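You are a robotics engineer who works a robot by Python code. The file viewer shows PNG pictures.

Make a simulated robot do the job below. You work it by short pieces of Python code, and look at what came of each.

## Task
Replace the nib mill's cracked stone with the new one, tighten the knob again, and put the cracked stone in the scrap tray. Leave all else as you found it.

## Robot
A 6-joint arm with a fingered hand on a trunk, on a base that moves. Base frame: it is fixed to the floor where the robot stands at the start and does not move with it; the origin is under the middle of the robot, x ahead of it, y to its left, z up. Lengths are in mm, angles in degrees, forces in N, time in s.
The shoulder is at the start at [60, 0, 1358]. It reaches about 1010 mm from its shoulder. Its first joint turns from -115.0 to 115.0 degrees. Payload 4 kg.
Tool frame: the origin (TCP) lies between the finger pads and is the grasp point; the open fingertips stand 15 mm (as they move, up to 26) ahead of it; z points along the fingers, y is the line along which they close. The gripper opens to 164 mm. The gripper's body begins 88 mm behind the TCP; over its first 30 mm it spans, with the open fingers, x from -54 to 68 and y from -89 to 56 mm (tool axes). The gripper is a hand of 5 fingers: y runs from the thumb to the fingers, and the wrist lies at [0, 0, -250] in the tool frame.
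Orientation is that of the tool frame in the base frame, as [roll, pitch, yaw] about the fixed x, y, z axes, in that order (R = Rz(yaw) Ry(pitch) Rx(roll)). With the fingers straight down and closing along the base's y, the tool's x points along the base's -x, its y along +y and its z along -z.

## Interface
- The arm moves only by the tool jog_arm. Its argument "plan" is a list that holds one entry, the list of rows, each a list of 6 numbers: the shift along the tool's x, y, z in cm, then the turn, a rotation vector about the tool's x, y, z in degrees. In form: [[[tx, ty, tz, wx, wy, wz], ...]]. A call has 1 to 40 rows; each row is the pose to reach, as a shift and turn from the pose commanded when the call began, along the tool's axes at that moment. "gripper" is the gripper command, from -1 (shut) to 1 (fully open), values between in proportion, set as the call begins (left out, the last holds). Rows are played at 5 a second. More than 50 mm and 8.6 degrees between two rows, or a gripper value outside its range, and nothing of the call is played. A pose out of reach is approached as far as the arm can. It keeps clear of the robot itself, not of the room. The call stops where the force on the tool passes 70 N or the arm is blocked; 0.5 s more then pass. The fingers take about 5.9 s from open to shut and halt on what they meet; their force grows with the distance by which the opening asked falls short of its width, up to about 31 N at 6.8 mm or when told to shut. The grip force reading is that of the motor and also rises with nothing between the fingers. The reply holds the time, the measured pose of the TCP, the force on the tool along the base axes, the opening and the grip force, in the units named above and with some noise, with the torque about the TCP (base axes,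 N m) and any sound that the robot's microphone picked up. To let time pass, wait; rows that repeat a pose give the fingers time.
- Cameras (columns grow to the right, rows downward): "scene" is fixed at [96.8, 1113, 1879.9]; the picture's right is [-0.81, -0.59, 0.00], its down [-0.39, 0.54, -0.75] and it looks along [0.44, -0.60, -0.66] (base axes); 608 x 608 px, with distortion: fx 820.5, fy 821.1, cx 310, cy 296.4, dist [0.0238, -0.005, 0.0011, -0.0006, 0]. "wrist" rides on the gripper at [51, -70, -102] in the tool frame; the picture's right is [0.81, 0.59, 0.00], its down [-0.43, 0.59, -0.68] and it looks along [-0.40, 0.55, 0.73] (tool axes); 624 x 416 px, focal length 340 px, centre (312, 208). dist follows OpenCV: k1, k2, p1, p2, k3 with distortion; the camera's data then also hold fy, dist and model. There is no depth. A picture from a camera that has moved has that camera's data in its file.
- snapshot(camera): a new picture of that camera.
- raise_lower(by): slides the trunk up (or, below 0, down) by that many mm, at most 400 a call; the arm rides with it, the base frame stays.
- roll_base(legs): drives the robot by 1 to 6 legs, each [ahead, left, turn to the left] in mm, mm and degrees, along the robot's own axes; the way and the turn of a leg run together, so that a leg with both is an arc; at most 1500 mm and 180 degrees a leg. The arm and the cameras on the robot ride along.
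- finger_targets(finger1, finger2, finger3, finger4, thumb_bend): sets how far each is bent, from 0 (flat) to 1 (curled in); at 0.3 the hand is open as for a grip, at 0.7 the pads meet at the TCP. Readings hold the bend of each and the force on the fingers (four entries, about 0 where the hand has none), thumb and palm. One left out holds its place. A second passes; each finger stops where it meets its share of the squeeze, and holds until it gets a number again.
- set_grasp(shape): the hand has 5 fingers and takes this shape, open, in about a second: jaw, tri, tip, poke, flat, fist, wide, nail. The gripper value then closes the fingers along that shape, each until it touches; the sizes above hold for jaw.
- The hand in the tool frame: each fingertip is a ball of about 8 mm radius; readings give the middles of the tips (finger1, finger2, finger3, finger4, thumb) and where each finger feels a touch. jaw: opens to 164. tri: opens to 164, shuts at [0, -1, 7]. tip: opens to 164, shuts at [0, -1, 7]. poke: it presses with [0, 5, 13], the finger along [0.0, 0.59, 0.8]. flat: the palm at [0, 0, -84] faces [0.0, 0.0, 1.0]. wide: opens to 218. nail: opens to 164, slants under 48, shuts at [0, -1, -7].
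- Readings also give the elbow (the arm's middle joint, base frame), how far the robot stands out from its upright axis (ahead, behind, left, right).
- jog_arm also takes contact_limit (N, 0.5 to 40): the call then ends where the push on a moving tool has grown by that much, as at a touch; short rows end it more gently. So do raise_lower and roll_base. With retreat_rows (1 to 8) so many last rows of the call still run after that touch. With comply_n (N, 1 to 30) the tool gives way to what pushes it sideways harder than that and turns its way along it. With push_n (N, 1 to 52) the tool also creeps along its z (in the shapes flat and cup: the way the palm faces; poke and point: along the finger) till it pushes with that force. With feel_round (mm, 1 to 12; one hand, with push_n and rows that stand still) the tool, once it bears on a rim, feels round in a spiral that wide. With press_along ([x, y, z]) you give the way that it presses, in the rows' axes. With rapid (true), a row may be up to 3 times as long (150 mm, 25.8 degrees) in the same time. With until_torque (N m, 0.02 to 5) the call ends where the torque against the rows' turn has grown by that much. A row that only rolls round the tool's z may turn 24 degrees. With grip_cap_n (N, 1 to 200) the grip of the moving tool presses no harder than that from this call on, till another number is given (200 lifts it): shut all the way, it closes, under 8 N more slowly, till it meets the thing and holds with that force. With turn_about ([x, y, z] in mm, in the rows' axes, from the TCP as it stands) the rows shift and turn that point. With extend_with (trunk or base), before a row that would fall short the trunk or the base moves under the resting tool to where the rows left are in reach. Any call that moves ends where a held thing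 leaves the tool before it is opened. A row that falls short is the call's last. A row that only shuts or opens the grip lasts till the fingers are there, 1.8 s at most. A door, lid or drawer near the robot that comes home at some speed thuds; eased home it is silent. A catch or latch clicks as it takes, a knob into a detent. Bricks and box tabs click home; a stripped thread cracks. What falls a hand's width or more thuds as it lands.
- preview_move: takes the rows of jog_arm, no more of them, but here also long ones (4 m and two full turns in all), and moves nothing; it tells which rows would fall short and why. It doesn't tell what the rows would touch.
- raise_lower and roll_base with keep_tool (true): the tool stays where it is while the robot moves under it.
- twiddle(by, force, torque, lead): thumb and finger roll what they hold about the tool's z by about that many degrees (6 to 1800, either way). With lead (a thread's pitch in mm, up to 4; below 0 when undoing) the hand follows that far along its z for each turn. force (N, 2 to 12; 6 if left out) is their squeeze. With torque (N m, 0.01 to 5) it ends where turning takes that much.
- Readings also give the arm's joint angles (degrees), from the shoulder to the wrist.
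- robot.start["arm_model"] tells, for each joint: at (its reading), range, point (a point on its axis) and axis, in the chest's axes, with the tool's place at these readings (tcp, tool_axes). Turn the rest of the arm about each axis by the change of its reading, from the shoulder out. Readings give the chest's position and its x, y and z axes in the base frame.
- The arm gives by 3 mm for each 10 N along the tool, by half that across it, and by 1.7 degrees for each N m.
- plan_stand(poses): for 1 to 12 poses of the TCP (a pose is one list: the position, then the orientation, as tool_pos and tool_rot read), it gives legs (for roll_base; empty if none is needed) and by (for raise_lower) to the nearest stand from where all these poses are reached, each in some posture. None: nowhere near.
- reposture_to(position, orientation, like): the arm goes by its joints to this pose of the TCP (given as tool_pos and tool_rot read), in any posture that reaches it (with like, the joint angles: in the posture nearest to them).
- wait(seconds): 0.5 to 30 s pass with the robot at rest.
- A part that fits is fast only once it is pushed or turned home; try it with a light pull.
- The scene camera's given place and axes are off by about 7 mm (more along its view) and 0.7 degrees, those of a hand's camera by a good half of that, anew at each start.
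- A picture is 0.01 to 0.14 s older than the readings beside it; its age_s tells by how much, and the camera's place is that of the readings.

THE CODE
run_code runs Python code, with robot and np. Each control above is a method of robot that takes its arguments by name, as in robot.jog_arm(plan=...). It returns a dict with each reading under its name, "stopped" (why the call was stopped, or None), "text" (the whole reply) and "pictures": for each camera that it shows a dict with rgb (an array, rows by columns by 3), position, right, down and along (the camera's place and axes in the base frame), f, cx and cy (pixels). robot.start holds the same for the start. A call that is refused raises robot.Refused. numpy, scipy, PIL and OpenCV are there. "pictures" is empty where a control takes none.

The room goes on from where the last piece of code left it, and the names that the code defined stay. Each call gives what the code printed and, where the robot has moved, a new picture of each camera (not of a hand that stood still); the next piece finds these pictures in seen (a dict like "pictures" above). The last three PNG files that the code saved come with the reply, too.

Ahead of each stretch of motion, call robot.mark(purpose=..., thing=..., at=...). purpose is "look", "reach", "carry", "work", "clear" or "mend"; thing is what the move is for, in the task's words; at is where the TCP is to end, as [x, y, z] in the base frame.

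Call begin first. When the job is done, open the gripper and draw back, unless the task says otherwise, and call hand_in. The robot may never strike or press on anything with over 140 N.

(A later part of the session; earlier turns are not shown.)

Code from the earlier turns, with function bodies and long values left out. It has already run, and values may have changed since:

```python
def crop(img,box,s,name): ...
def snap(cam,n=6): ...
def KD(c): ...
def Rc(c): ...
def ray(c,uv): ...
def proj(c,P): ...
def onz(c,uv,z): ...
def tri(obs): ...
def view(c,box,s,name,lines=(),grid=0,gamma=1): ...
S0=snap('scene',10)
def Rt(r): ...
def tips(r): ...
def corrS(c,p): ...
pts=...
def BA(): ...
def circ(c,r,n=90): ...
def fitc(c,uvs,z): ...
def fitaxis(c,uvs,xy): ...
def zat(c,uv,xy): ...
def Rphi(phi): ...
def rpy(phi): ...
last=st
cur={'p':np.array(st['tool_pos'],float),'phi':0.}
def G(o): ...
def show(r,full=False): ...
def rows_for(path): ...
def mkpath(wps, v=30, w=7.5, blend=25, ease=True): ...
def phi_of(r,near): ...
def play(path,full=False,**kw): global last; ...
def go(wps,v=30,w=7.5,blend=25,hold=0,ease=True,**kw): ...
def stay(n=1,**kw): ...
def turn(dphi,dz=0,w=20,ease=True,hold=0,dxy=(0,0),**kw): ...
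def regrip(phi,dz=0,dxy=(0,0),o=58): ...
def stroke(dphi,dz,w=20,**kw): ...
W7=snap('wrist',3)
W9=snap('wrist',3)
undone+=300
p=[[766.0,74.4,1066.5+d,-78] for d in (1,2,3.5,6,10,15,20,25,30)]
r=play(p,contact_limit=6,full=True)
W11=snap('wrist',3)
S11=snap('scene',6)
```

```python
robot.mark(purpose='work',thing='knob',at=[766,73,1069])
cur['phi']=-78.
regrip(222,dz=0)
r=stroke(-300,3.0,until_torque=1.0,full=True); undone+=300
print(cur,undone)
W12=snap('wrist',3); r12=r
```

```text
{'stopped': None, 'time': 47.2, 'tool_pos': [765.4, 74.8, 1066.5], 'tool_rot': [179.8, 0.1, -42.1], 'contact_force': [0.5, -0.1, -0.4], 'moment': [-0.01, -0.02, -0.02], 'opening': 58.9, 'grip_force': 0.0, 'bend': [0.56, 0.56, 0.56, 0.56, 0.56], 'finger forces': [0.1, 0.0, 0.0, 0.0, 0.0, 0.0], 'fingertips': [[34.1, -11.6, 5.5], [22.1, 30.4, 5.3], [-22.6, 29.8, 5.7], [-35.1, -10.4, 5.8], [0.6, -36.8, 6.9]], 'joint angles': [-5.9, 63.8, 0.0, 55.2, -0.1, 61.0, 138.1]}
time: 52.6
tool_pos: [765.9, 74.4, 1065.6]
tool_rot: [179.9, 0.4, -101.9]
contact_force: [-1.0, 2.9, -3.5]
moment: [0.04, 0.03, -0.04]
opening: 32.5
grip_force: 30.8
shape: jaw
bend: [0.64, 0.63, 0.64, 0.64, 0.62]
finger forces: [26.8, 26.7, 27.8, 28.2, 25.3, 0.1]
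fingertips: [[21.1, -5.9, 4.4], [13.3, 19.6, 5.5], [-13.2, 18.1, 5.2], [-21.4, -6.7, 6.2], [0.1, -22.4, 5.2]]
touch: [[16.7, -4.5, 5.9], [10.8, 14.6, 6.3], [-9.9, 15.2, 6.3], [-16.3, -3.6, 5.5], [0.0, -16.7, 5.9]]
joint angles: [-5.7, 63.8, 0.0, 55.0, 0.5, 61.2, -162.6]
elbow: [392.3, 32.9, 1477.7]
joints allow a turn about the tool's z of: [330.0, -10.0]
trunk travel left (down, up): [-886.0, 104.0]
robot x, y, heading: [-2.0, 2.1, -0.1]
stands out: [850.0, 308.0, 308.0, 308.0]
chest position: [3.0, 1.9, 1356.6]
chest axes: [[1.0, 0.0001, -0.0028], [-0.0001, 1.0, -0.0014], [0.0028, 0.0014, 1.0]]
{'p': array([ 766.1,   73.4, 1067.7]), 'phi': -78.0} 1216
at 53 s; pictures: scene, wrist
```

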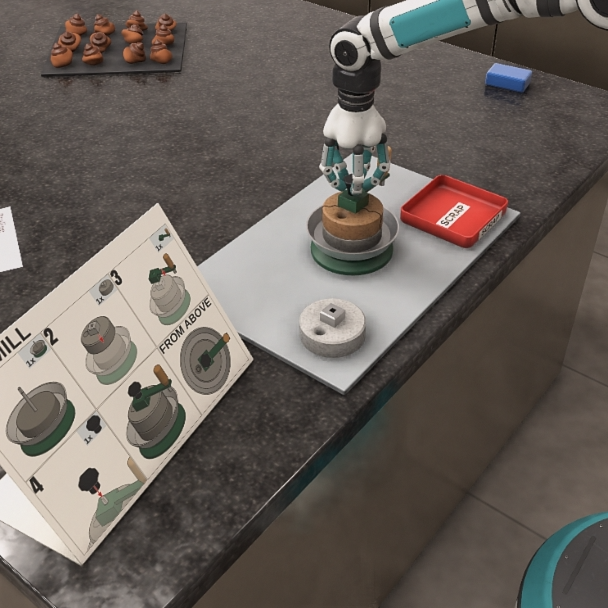

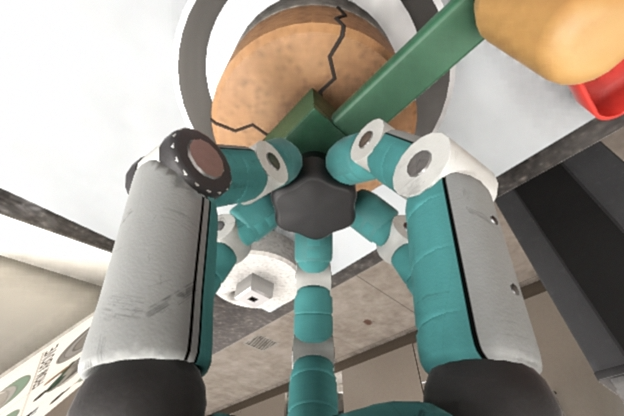

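```python
cur['p']=np.array([766,74.4,1069.5])
regrip(222,dz=-2.5)
W13=snap('wrist',3); r13=last; S13=snap('scene',6)
r=stroke(-300,4.0,until_torque=1.0,full=True); undone+=300
print(cur,undone)
W14=snap('wrist',3); r14=r
view(W13,(200,90,430,310),4,'a.png',grid=20)
view(S13,(295,135,415,285),8,'c.png',grid=10)
```

```text
{'stopped': None, 'time': 57.6, 'tool_pos': [764.8, 74.3, 1066.0], 'tool_rot': [180.0, 0.0, -42.1], 'contact_force': [0.3, 0.2, 0.5], 'moment': [0.01, -0.03, -0.03], 'opening': 58.8, 'grip_force': 0.2, 'bend': [0.56, 0.56, 0.56, 0.56, 0.56], 'finger forces': [0.0, 0.0, 0.1, 0.0, 0.1, 0.0], 'fingertips': [[35.2, -11.5, 5.7], [21.4, 29.9, 5.8], [-22.2, 30.4, 6.6], [-35.5, -12.0, 6.9], [0.3, -36.9, 5.3]], 'joint angles': [-5.9, 63.7, 0.0, 55.3, 0.0, 60.9, 138.0]}
time: 62.6
tool_pos: [765.7, 72.4, 1069.6]
tool_rot: [179.9, 0.0, -101.9]
contact_force: [0.7, 0.8, -0.4]
moment: [0.02, -0.03, 0.0]
opening: 28.6
grip_force: 31.1
shape: jaw
bend: [0.63, 0.63, 0.63, 0.64, 0.63]
finger forces: [29.2, 26.7, 28.1, 28.0, 30.3, 0.0]
fingertips: [[20.3, -7.2, 7.1], [14.3, 18.2, 6.7], [-12.8, 17.7, 5.5], [-22.0, -6.7, 6.5], [0.5, -21.9, 6.5]]
touch: [[17.3, -4.3, 6.6], [11.0, 15.5, 5.8], [-10.9, 14.9, 6.9], [-16.3, -4.6, 6.8], [-0.5, -17.0, 6.7]]
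joint angles: [-5.8, 63.5, 0.0, 55.0, 0.0, 61.5, -162.2]
elbow: [390.6, 33.7, 1479.8]
joints allow a turn about the tool's z of: [330.0, -10.0]
trunk travel left (down, up): [-886.0, 104.0]
robot x, y, heading: [-2.0, 2.1, -0.1]
stands out: [850.0, 308.0, 308.0, 308.0]
chest position: [2.8, 1.6, 1356.6]
chest axes: [[1.0, 0.0001, -0.0025], [-0.0001, 1.0, -0.0012], [0.0025, 0.0012, 1.0]]
{'p': array([ 766. ,   74.4, 1071. ]), 'phi': -78.0} 1516
at 63 s; pictures: scene, wrist, a.png, c.png
```

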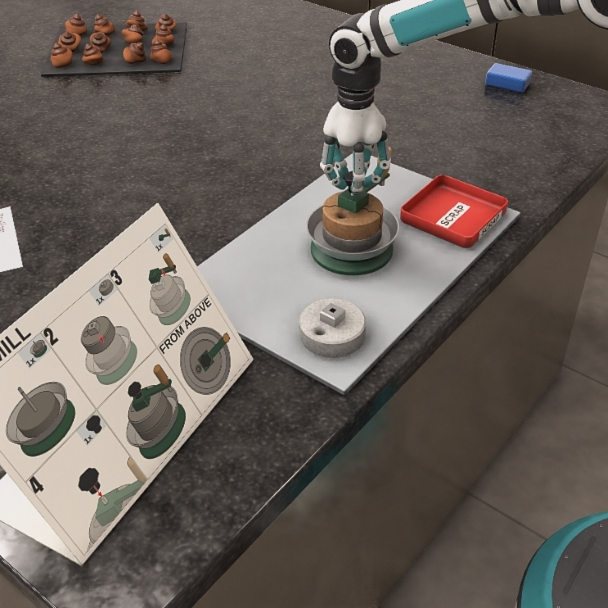

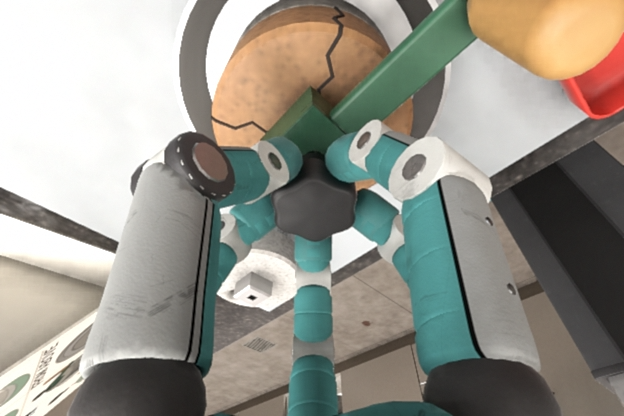

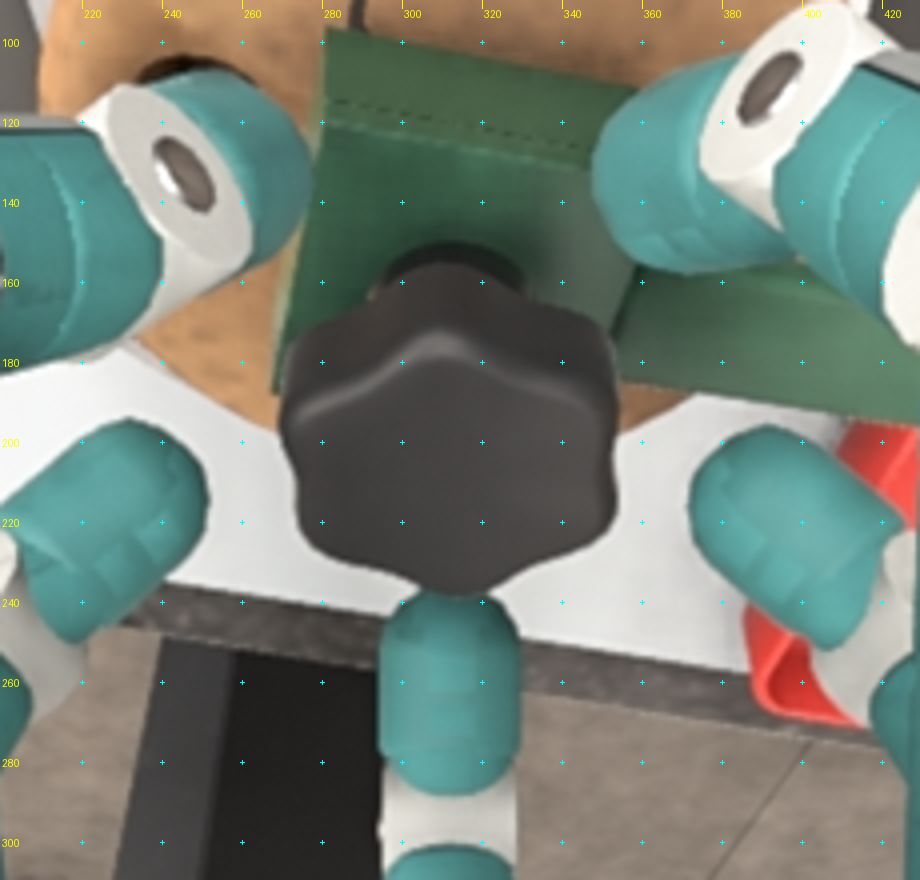

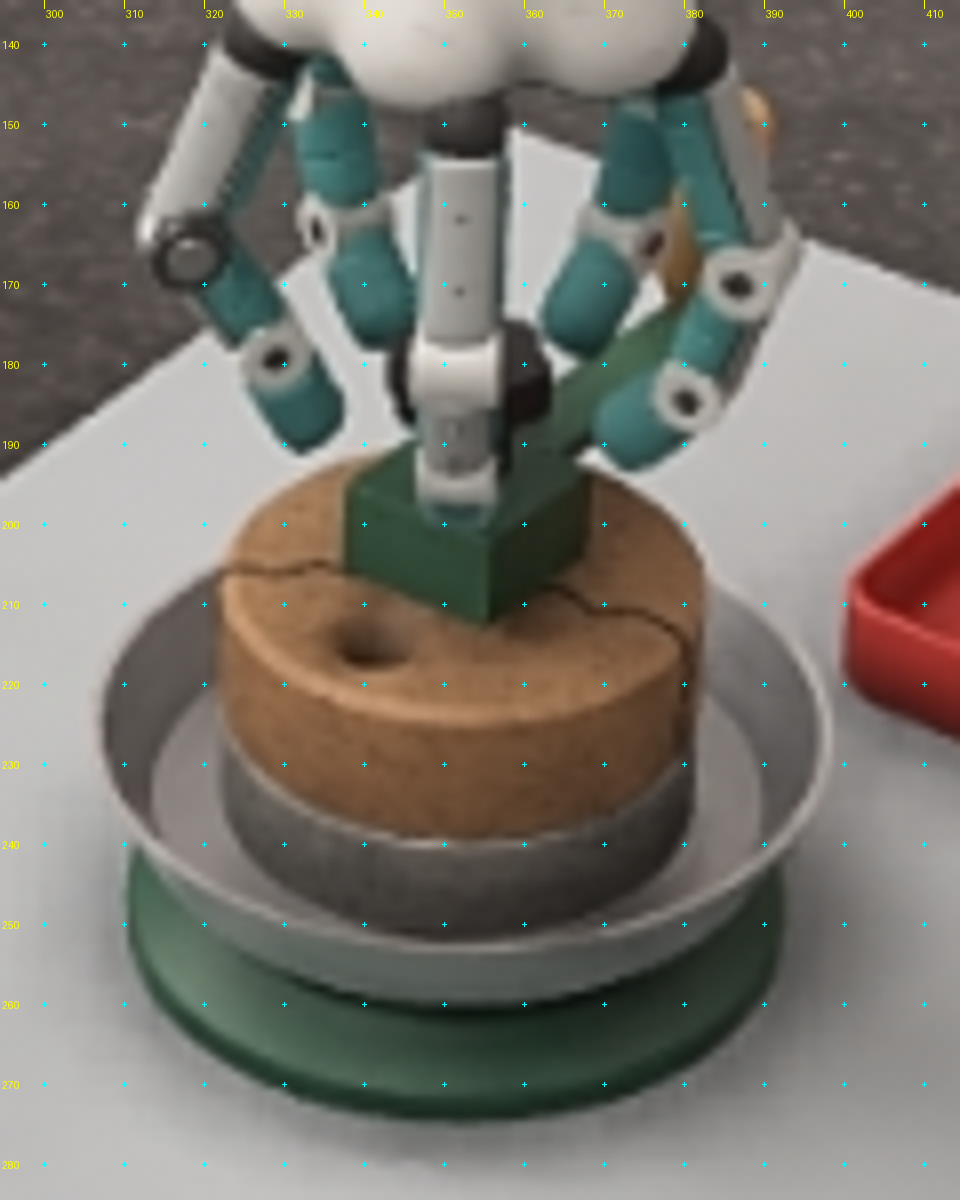

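```python
robot.mark(purpose='carry',thing='knob',at=[615,165,938])
p=[[766.0,74.4,1071+d,-78] for d in (2,5,10,15,20,25,30,35)]
r=play(p,contact_limit=6,full=True)
W15=snap('wrist',3); S15=snap('scene',6); r15=r
view(W15,(200,20,430,260),4,'a.png',grid=20)
view(S15,(295,115,415,255),7,'c.png',grid=10)
```

```text
time: 64.6
tool_pos: [765.1, 73.1, 1103.9]
tool_rot: [179.9, -0.1, -102.2]
contact_force: [-0.1, -0.3, -0.8]
moment: [0.02, -0.02, -0.01]
opening: 28.6
grip_force: 31.1
shape: jaw
bend: [0.63, 0.63, 0.63, 0.64, 0.63]
finger forces: [29.4, 26.9, 28.1, 27.7, 29.9, 0.0]
fingertips: [[20.3, -7.2, 7.1], [14.3, 18.2, 6.7], [-12.8, 17.7, 5.5], [-22.0, -6.7, 6.5], [0.5, -21.9, 6.5]]
touch: [[16.9, -5.7, 7.4], [11.5, 15.3, 5.4], [-11.4, 15.1, 7.1], [-15.9, -5.3, 7.0], [-0.1, -16.7, 7.1]]
joint angles: [-5.9, 60.3, 0.0, 55.7, -0.1, 64.0, -161.9]
elbow: [385.3, 33.7, 1501.2]
joints allow a turn about the tool's z of: [330.0, -10.0]
trunk travel left (down, up): [-886.0, 104.0]
robot x, y, heading: [-2.0, 2.1, -0.1]
stands out: [849.0, 308.0, 308.0, 308.0]
chest position: [2.5, 1.5, 1356.6]
chest axes: [[1.0, 0.0, -0.0024], [0.0, 1.0, -0.0011], [0.0024, 0.0011, 1.0]]
at 65 s; pictures: scene, wrist, a.png, c.png
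```

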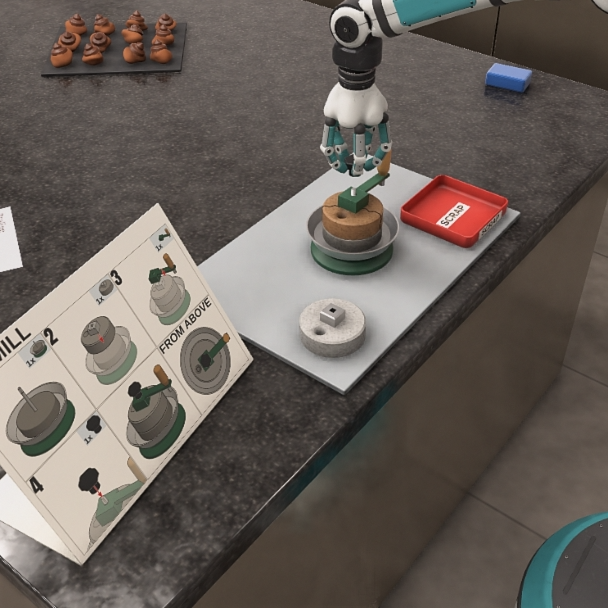

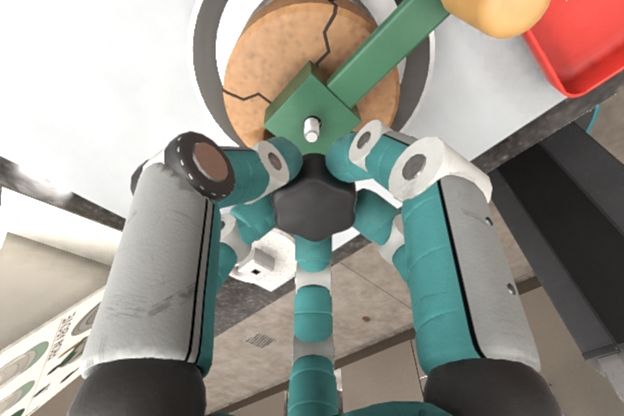

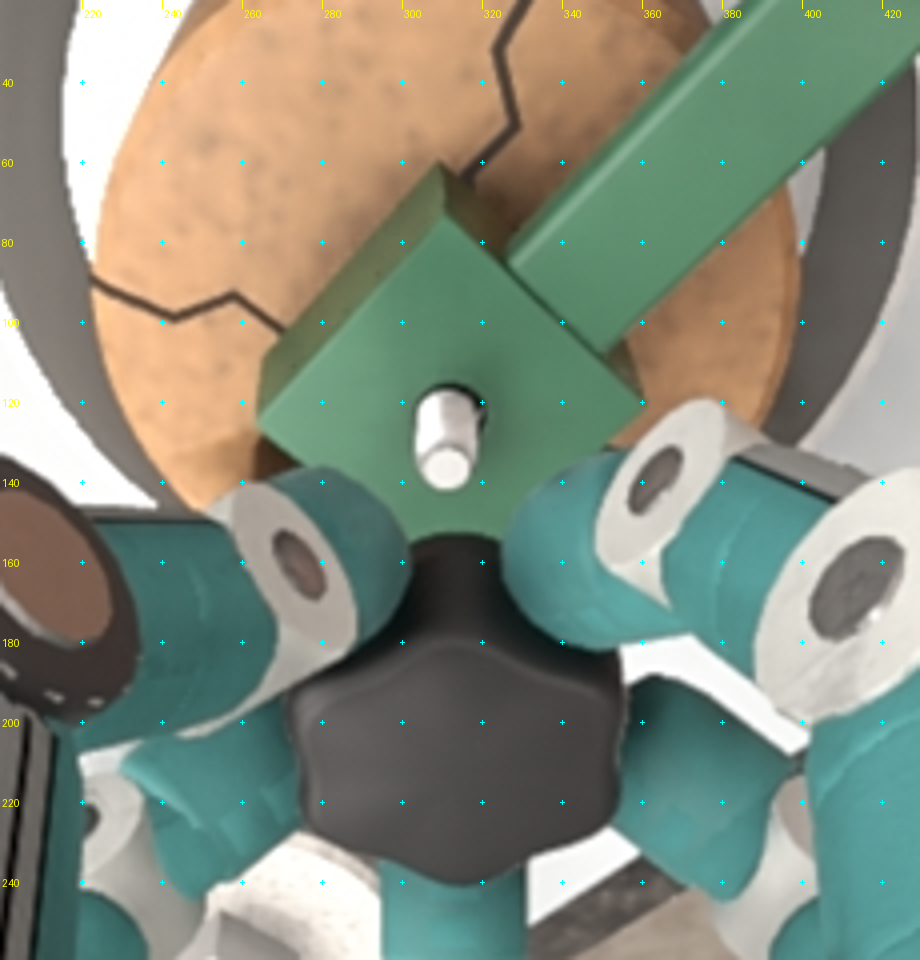

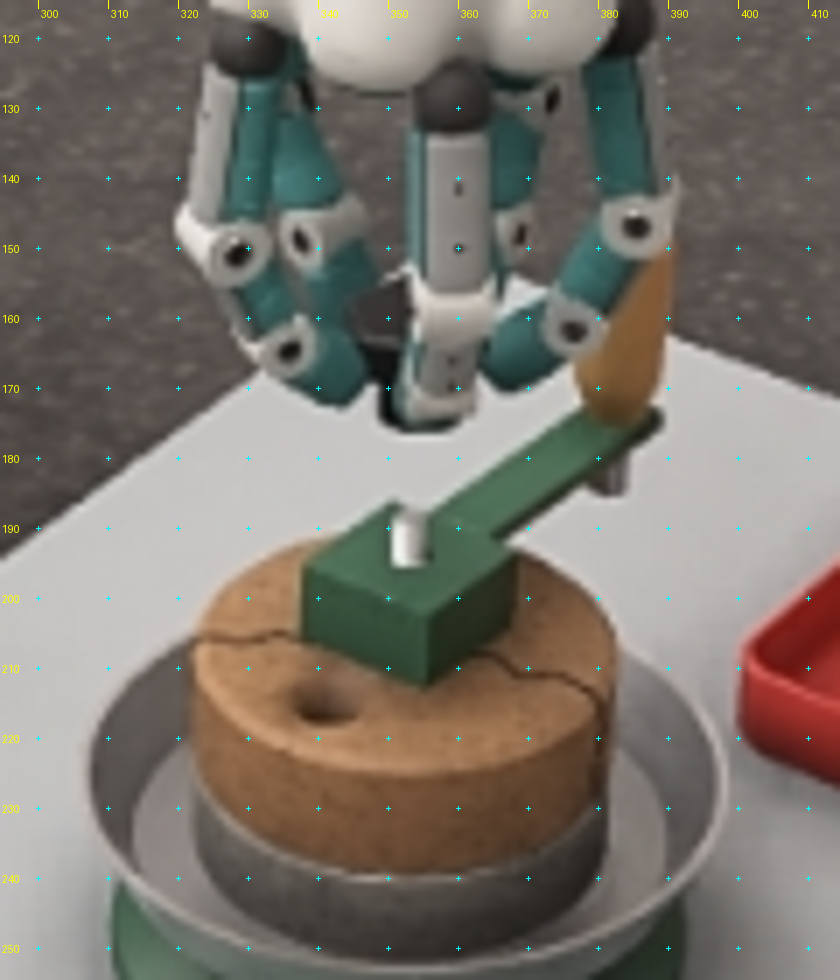

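```python
robot.mark(purpose='carry',thing='knob',at=[601,169,940])
r=go([[640,147,1085,5],[601,169,1010,36],[601,169,952,42]],v=35,w=8,blend=50)
W16=snap('wrist',3); r16=r
r=play([[601,169,952-d,42] for d in np.arange(2,19,2)],contact_limit=3,full=True)
W17=snap('wrist',3); S17=snap('scene',6); r17=r
```

```text
{'stopped': None, 'time': 68.4, 'tool_pos': [598.9, 168.0, 951.0], 'tool_rot': [-180.0, 0.1, 138.4], 'contact_force': [0.0, 0.1, -0.6], 'moment': [0.03, 0.02, -0.01], 'opening': 28.6, 'grip_force': 30.3, 'bend': [0.63, 0.63, 0.63, 0.64, 0.63], 'finger forces': [29.3, 26.5, 27.9, 28.3, 30.8, 0.0], 'fingertips': [[20.3, -7.2, 7.1], [13.5, 18.0, 6.0], [-12.8, 17.7, 5.5], [-22.0, -6.7, 6.5], [0.5, -21.9, 6.5]], 'joint angles': [-17.3, 55.8, 0.0, 92.1, -0.1, 32.0, -31.0]}
time: 70.7
tool_pos: [599.8, 167.1, 936.9]
tool_rot: [-179.9, 0.2, 137.9]
contact_force: [0.1, -0.1, 0.9]
moment: [-0.01, 0.01, 0.0]
opening: 28.7
grip_force: 31.1
shape: jaw
bend: [0.63, 0.63, 0.63, 0.64, 0.63]
finger forces: [29.8, 26.1, 27.6, 28.0, 31.6, 0.1]
fingertips: [[20.3, -7.2, 7.1], [14.0, 18.2, 6.1], [-12.8, 17.7, 5.5], [-22.0, -6.7, 6.5], [0.5, -21.9, 6.5]]
touch: [[17.1, -5.6, 6.9], [11.8, 14.9, 6.1], [-10.0, 13.5, 6.1], [-16.2, -5.4, 6.8], [0.2, -17.5, 6.9]]
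joint angles: [-17.2, 57.6, 0.0, 91.0, -0.2, 31.3, -30.5]
elbow: [364.5, 93.7, 1513.1]
joints allow a turn about the tool's z of: [200.0, -140.0]
trunk travel left (down, up): [-886.0, 104.0]
robot x, y, heading: [-2.0, 2.1, -0.1]
stands out: [666.0, 308.0, 308.0, 308.0]
chest position: [2.4, 2.6, 1357.6]
chest axes: [[1.0, 0.0, -0.0019], [0.0, 1.0, -0.0015], [0.0019, 0.0015, 1.0]]
stopped in row 9: the force on the tool changed by as much as was asked; the commanded pose now lies on the row's line, as far along as the tool got
at 71 s; pictures: scene, wrist
```

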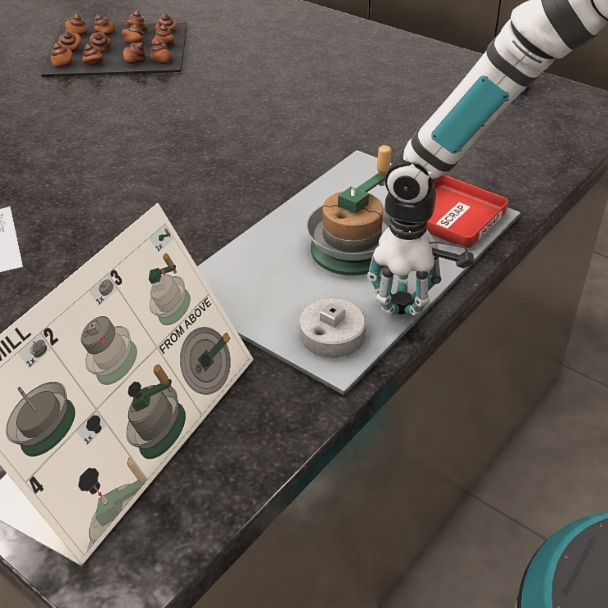

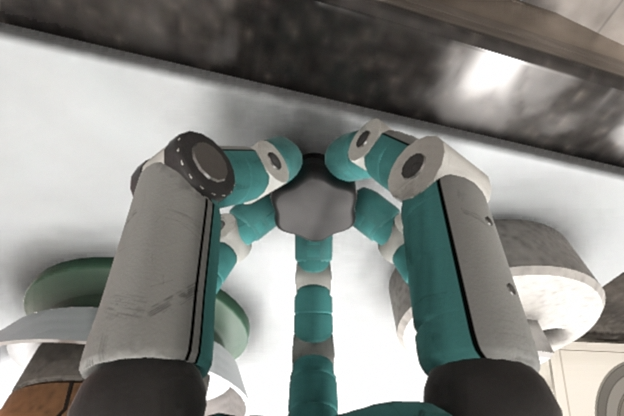

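```python
cur['phi']=42.; cur['p']=np.array([599.6,167.4,937.0]); knob_rest=cur['p'].copy()
robot.mark(purpose='clear',thing='knob',at=[600,167,990])
r=stay(1,gripper=G(68))
W18=snap('wrist',3); r18=r
robot.mark(purpose='reach',thing='crank',at=[765.6,73,1026])
r=go([[599.6,167.4,1000,48],[630,150,1095,90],[765.6,73,1100,175],[765.6,73,1068,181]],v=35,w=8.3,blend=40)
W19=snap('wrist',3); S19=snap('scene',6); r19=r
view(W18,(200,90,430,310),4,'b.png',grid=20)
view(W19,(200,40,430,280),4,'a.png',grid=20)
```

```text
{'stopped': None, 'time': 72.4, 'tool_pos': [599.5, 167.0, 936.7], 'tool_rot': [-179.9, 0.2, 137.9], 'contact_force': [-0.1, 0.8, 0.2], 'moment': [0.03, 0.0, -0.01], 'opening': 68.2, 'grip_force': 0.0, 'bend': [0.54, 0.53, 0.53, 0.54, 0.53], 'finger forces': [0.0, 0.0, 0.0, 0.0, 0.0, 0.1], 'fingertips': [[39.8, -13.4, 5.4], [24.7, 34.0, 5.7], [-25.1, 34.7, 7.1], [-40.4, -13.3, 7.1], [0.8, -42.3, 6.2]], 'joint angles': [-17.2, 57.6, 0.0, 91.0, -0.2, 31.3, -30.5]}
{'stopped': None, 'time': 76.6, 'tool_pos': [766.5, 73.1, 1070.1], 'tool_rot': [180.0, 0.3, -0.9], 'contact_force': [0.3, -0.4, 0.0], 'moment': [-0.02, 0.05, 0.0], 'opening': 68.4, 'grip_force': 0.0, 'bend': [0.53, 0.53, 0.53, 0.53, 0.53], 'finger forces': [0.0, 0.0, 0.0, 0.0, 0.0, 0.0], 'fingertips': [[39.8, -13.4, 5.4], [24.7, 34.0, 5.7], [-25.1, 34.7, 7.1], [-40.4, -13.3, 7.1], [0.8, -42.3, 6.2]], 'joint angles': [-5.9, 63.8, 0.0, 54.4, 0.0, 62.0, 96.8]}
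at 77 s; pictures: scene, wrist, b.png, a.png
```

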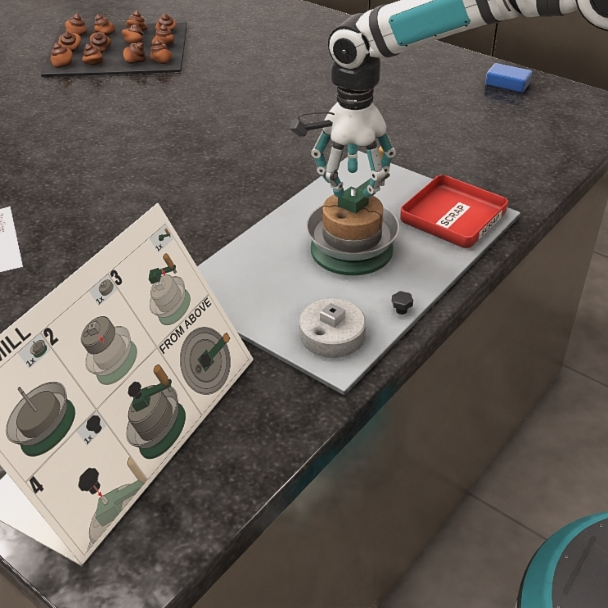

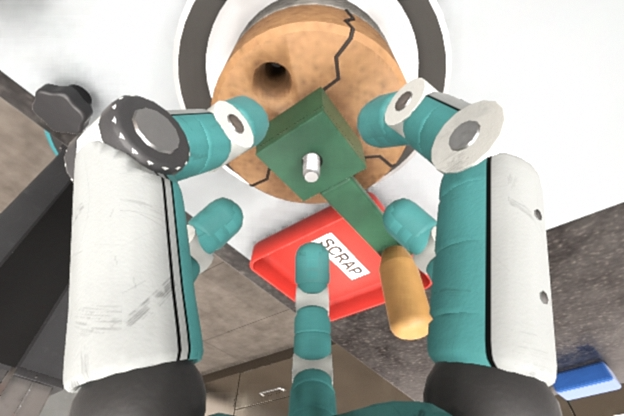

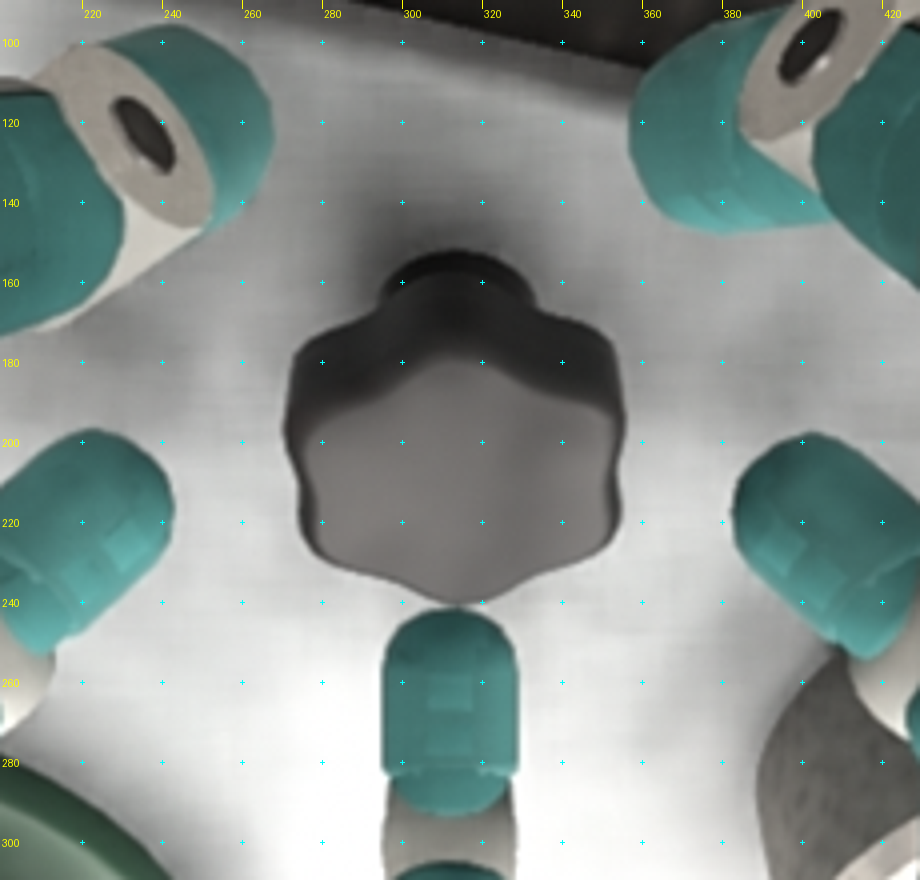

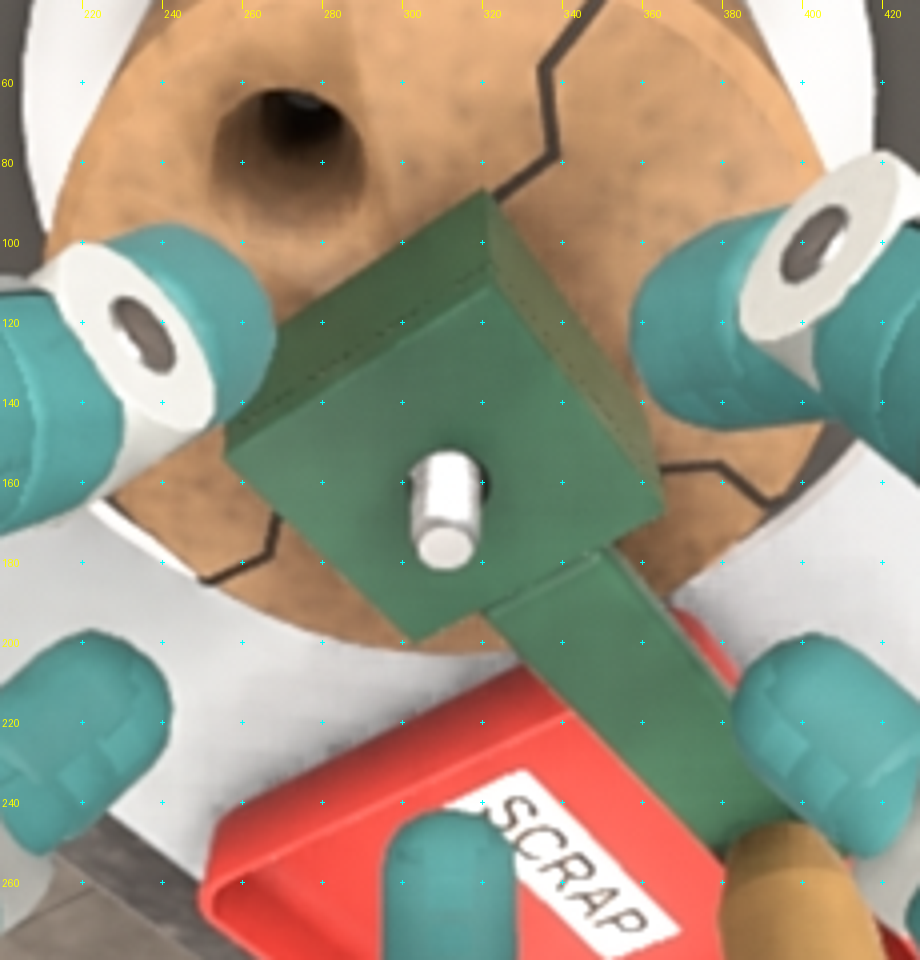

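```python
pts['sp']=[('S',S15,(353,188.7)),('W',W15,(310.8,136.3)),('W',W19,(310.8,176))]
pts['C2']=[('S',S15,(337.8,195)),('W',W15,(263.5,125.5)),('W',W19,(323,110.5))]
pts['D2']=[('W',W15,(310.3,74.7)),('W',W19,(365.5,167))]
pts['B2']=[('S',S15,(368,193.5)),('W',W15,(361.3,121)),('W',W19,(302.5,200))]
pts['A2']=[('S',S15,(355.3,201.7)),('W',W19,(255.5,154))]
pts['lab2'].append(('W',W19,(370,271.7)))
x=BA(); pS,pW=x[:6],x[6:12]
Wc=corrS(W19,pW)
for uv,z in [((323,110.5),1033.5),((255.5,154),1033.5),((302.5,200),1032),((365.5,167),1032),((310.8,176),1044.5)]: print(onz(Wc,uv,z))
```

```text
14.902093655528603 [-0.03 -0.98 16.01 -0.1   0.18 -0.52 -0.23 -5.17 -7.25  0.05 -0.05 -0.04]
matc [577.22 376.   908.54]
lab [ 644.59 -173.09  915.67]
htop [ 763.75  -20.87 1085.78]
lab2 [ 671.28 -174.71  914.72]
ktop [ 765.39   72.92 1062.67]
hubA [ 746.67   92.03 1033.38]
hubB [ 746.44   52.72 1031.79]
hubAb [ 746.11   92.5  1011.43]
nhole [662.15 285.33 966.83]
nb1 [647.4  300.22 947.3 ]
nb2 [646.77 271.04 946.67]
hubC [ 785.67   91.2  1032.19]
hubCb [ 785.75   91.77 1010.01]
sp [ 765.04   73.65 1047.36]
C2 [ 785.16   91.57 1035.58]
D2 [ 784.02   53.16 1033.9 ]
B2 [ 744.65   53.91 1032.92]
A2 [ 746.74   92.89 1036.52]
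[ 784.65   90.49 1033.5 ]
[ 745.06   91.64 1033.5 ]
[ 744.07   53.34 1032.  ]
[ 783.43   51.83 1032.  ]
[ 763.64   71.51 1044.5 ]
at 77 s; pictures: none, as the robot has not moved
```

```python
r=go([[764.9,73,1028,181.7]],v=16)
W20=snap('wrist',3); r20=r
r=stay(2,gripper=-1,full=True)
W21=snap('wrist',3); S21=snap('scene',6); r21=r
view(W20,(180,80,450,330),4,'b.png',grid=20)
view(W21,(180,80,450,330),4,'a.png',grid=20)
view(S21,(295,125,415,255),7,'c.png',grid=10)
```

```text
{'stopped': None, 'time': 77.9, 'tool_pos': [766.5, 73.1, 1027.6], 'tool_rot': [-179.8, 0.1, -1.9], 'contact_force': [0.3, 0.6, 0.7], 'moment': [0.01, 0.03, 0.01], 'opening': 68.4, 'grip_force': 0.1, 'bend': [0.53, 0.53, 0.53, 0.53, 0.53], 'finger forces': [0.1, 0.1, 0.0, 0.0, 0.0, 0.0], 'fingertips': [[39.8, -13.4, 5.4], [24.7, 34.0, 5.7], [-25.1, 34.7, 7.1], [-40.4, -13.3, 7.1], [0.8, -42.3, 6.2]], 'joint angles': [-5.8, 67.8, 0.0, 53.4, 0.2, 58.8, 97.6]}
time: 80.6
tool_pos: [766.1, 72.8, 1027.5]
tool_rot: [-179.7, 0.0, -1.9]
contact_force: [-0.1, -0.1, -0.1]
mean force: [-0.26, -0.5, 0.23]
moment: [0.12, -0.02, -0.02]
opening: 38.9
grip_force: 21.5
shape: jaw
bend: [0.62, 0.61, 0.6, 0.62, 0.61]
finger forces: [20.0, 17.6, 17.4, 21.1, 23.4, 0.0]
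fingertips: [[24.7, -6.8, 6.3], [14.9, 23.9, 5.6], [-15.2, 25.7, 5.1], [-25.4, -6.6, 6.5], [-0.7, -25.5, 6.1]]
touch: [[20.3, -6.9, 6.4], [13.9, 20.0, 5.3], [-14.7, 20.3, 4.7], [-20.4, -6.9, 6.3], [1.0, -20.0, 5.9]]
joint angles: [-5.7, 67.5, 0.0, 53.8, 0.4, 58.6, 97.4]
elbow: [397.7, 35.9, 1458.6]
joints allow a turn about the tool's z of: [70.0, -270.0]
trunk travel left (down, up): [-886.0, 104.0]
robot x, y, heading: [-2.0, 2.1, -0.1]
stands out: [842.0, 308.0, 308.0, 308.0]
chest position: [3.8, 1.6, 1357.7]
chest axes: [[1.0, 0.0, -0.0028], [0.0, 1.0, -0.0011], [0.0028, 0.0011, 1.0]]
at 81 s; pictures: scene, wrist, b.png, a.png, c.png
```

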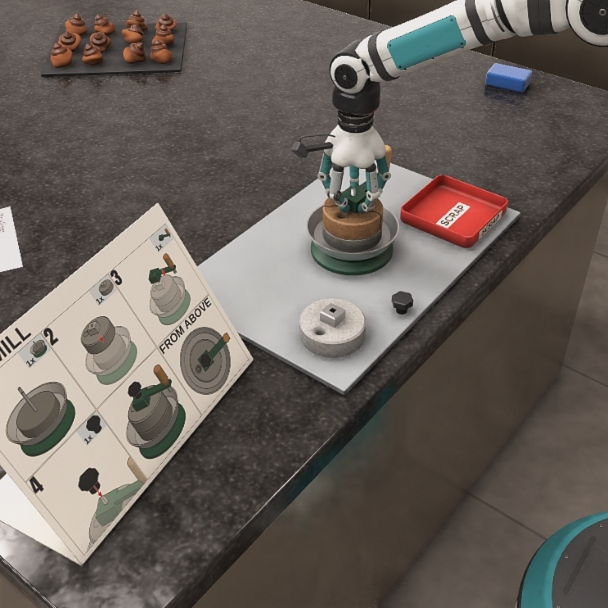

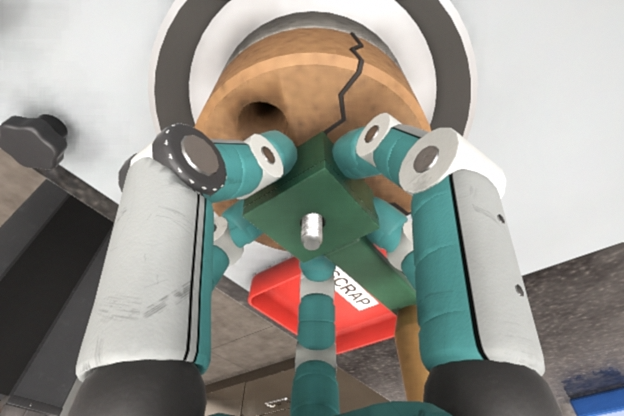

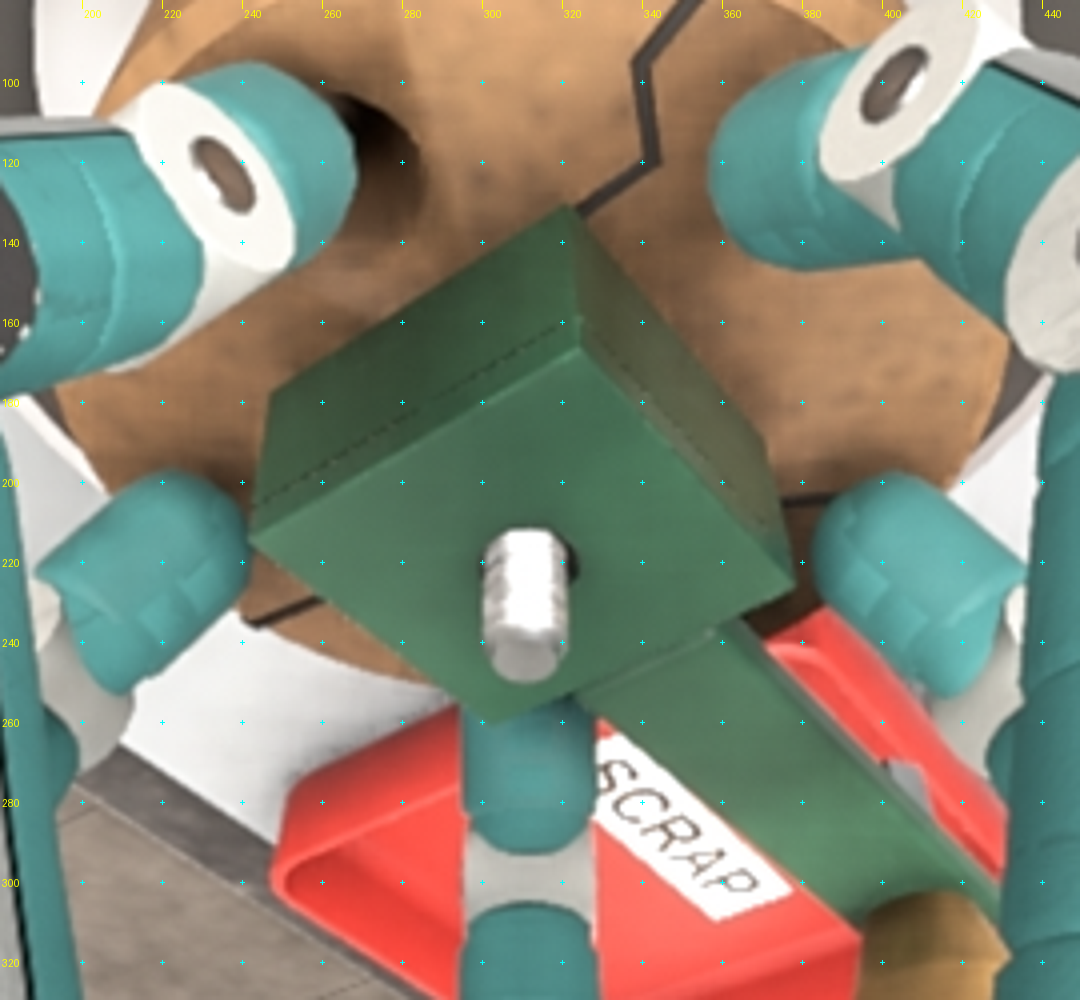

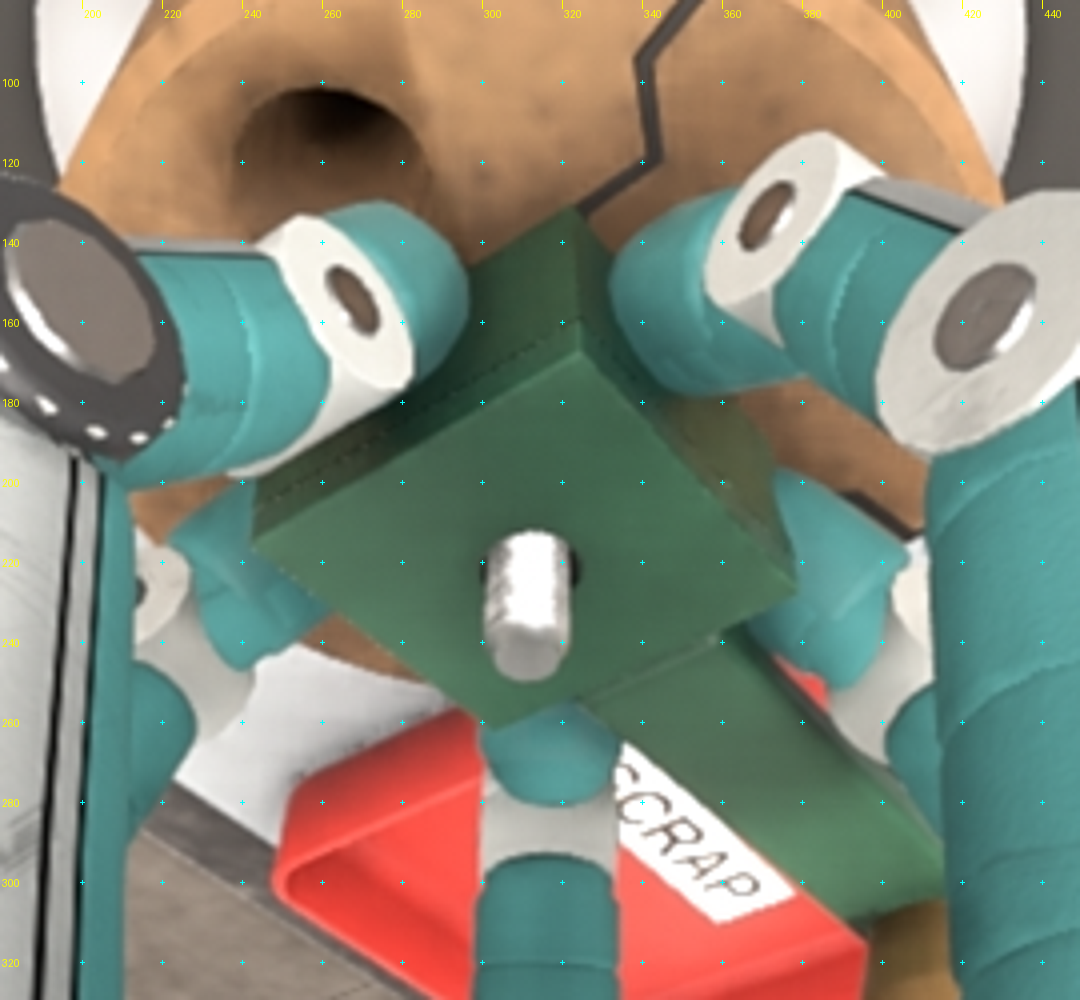

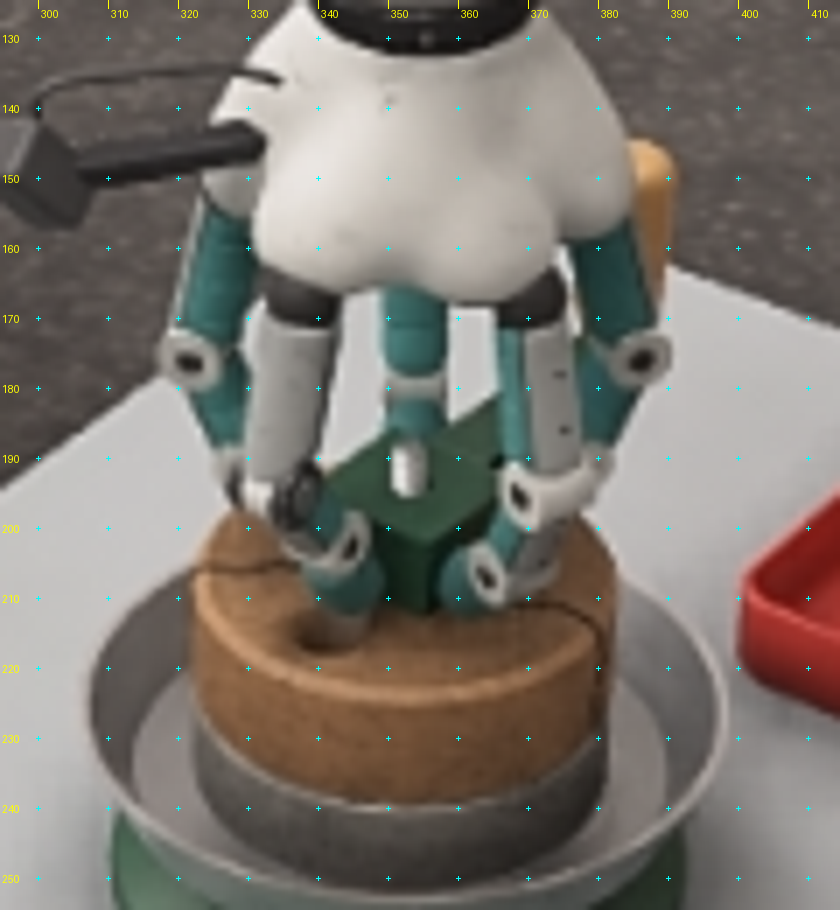

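```python
S=corrS(S0,pS)
for uv in [(405,212),(461,237),(474,234),(505,203),(502,196),(446,174.5),(436,175),(402,206)]: print('tray',onz(S,uv,938))
for uv in [(405,222.5),(461,246.5)]: print('tray foot',onz(S,uv,908.5))
for n,uv in dict(c1=(343.3,390.3),c2=(519.5,212),c3=(356,149.5)).items(): print(n,onz(S,uv,908.5))
crank_on=dict(p=cur['p'].copy(),phi=cur['phi'],meas=r21['tool_pos'])
robot.mark(purpose='carry',thing='crank',at=[597,78,925])
r=play([[764.9,73,1028+d,181.7] for d in (2,5,10,15,20,25,30,35,40,45,50)],contact_limit=9,full=True)
W22=snap('wrist',3); S22=snap('scene',6); r22=r
view(W22,(180,40,450,290),4,'a.png',grid=20)
view(S22,(295,105,415,255),7,'c.png',grid=10)
```

```text
tray [724.85 -53.01 938.  ]
tray [598.74 -44.65 938.  ]
tray [583.34 -66.83 938.  ]
tray [ 580.6  -191.62  938.  ]
tray [ 596.06 -210.12  938.  ]
tray [ 724.09 -214.64  938.  ]
tray [ 739.94 -201.23  938.  ]
tray [739.98 -66.87 938.  ]
tray foot [726.28 -59.28 908.5 ]
tray foot [600.34 -54.65 908.5 ]
c1 [577.18 376.04 908.5 ]
c2 [ 558.45 -220.81  908.5 ]
c3 [ 955.2  -230.43  908.5 ]
time: 83.8
tool_pos: [765.6, 74.1, 1077.9]
tool_rot: [-180.0, -0.2, -1.9]
contact_force: [-1.0, -0.1, -3.4]
moment: [0.15, 0.02, 0.02]
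opening: 39.2
grip_force: 30.7
shape: jaw
bend: [0.62, 0.61, 0.61, 0.62, 0.61]
finger forces: [28.0, 25.7, 25.2, 29.4, 34.9, 0.0]
fingertips: [[24.1, -7.9, 6.4], [14.9, 23.9, 5.6], [-15.3, 23.8, 5.7], [-25.4, -6.6, 6.5], [-0.7, -25.5, 6.1]]
touch: [[19.9, -8.0, 6.1], [15.1, 18.7, 4.9], [-14.2, 19.7, 4.8], [-20.5, -6.5, 6.7], [-0.6, -21.1, 6.3]]
joint angles: [-5.9, 62.6, 0.0, 55.5, 0.1, 61.8, 97.7]
elbow: [390.7, 32.5, 1487.8]
joints allow a turn about the tool's z of: [70.0, -270.0]
trunk travel left (down, up): [-886.0, 104.0]
robot x, y, heading: [-2.0, 2.1, -0.1]
stands out: [842.0, 308.0, 308.0, 308.0]
chest position: [3.6, 1.6, 1357.7]
chest axes: [[1.0, 0.0, -0.0027], [0.0, 1.0, -0.0011], [0.0027, 0.0011, 1.0]]
at 84 s; pictures: scene, wrist, a.png, c.png
```

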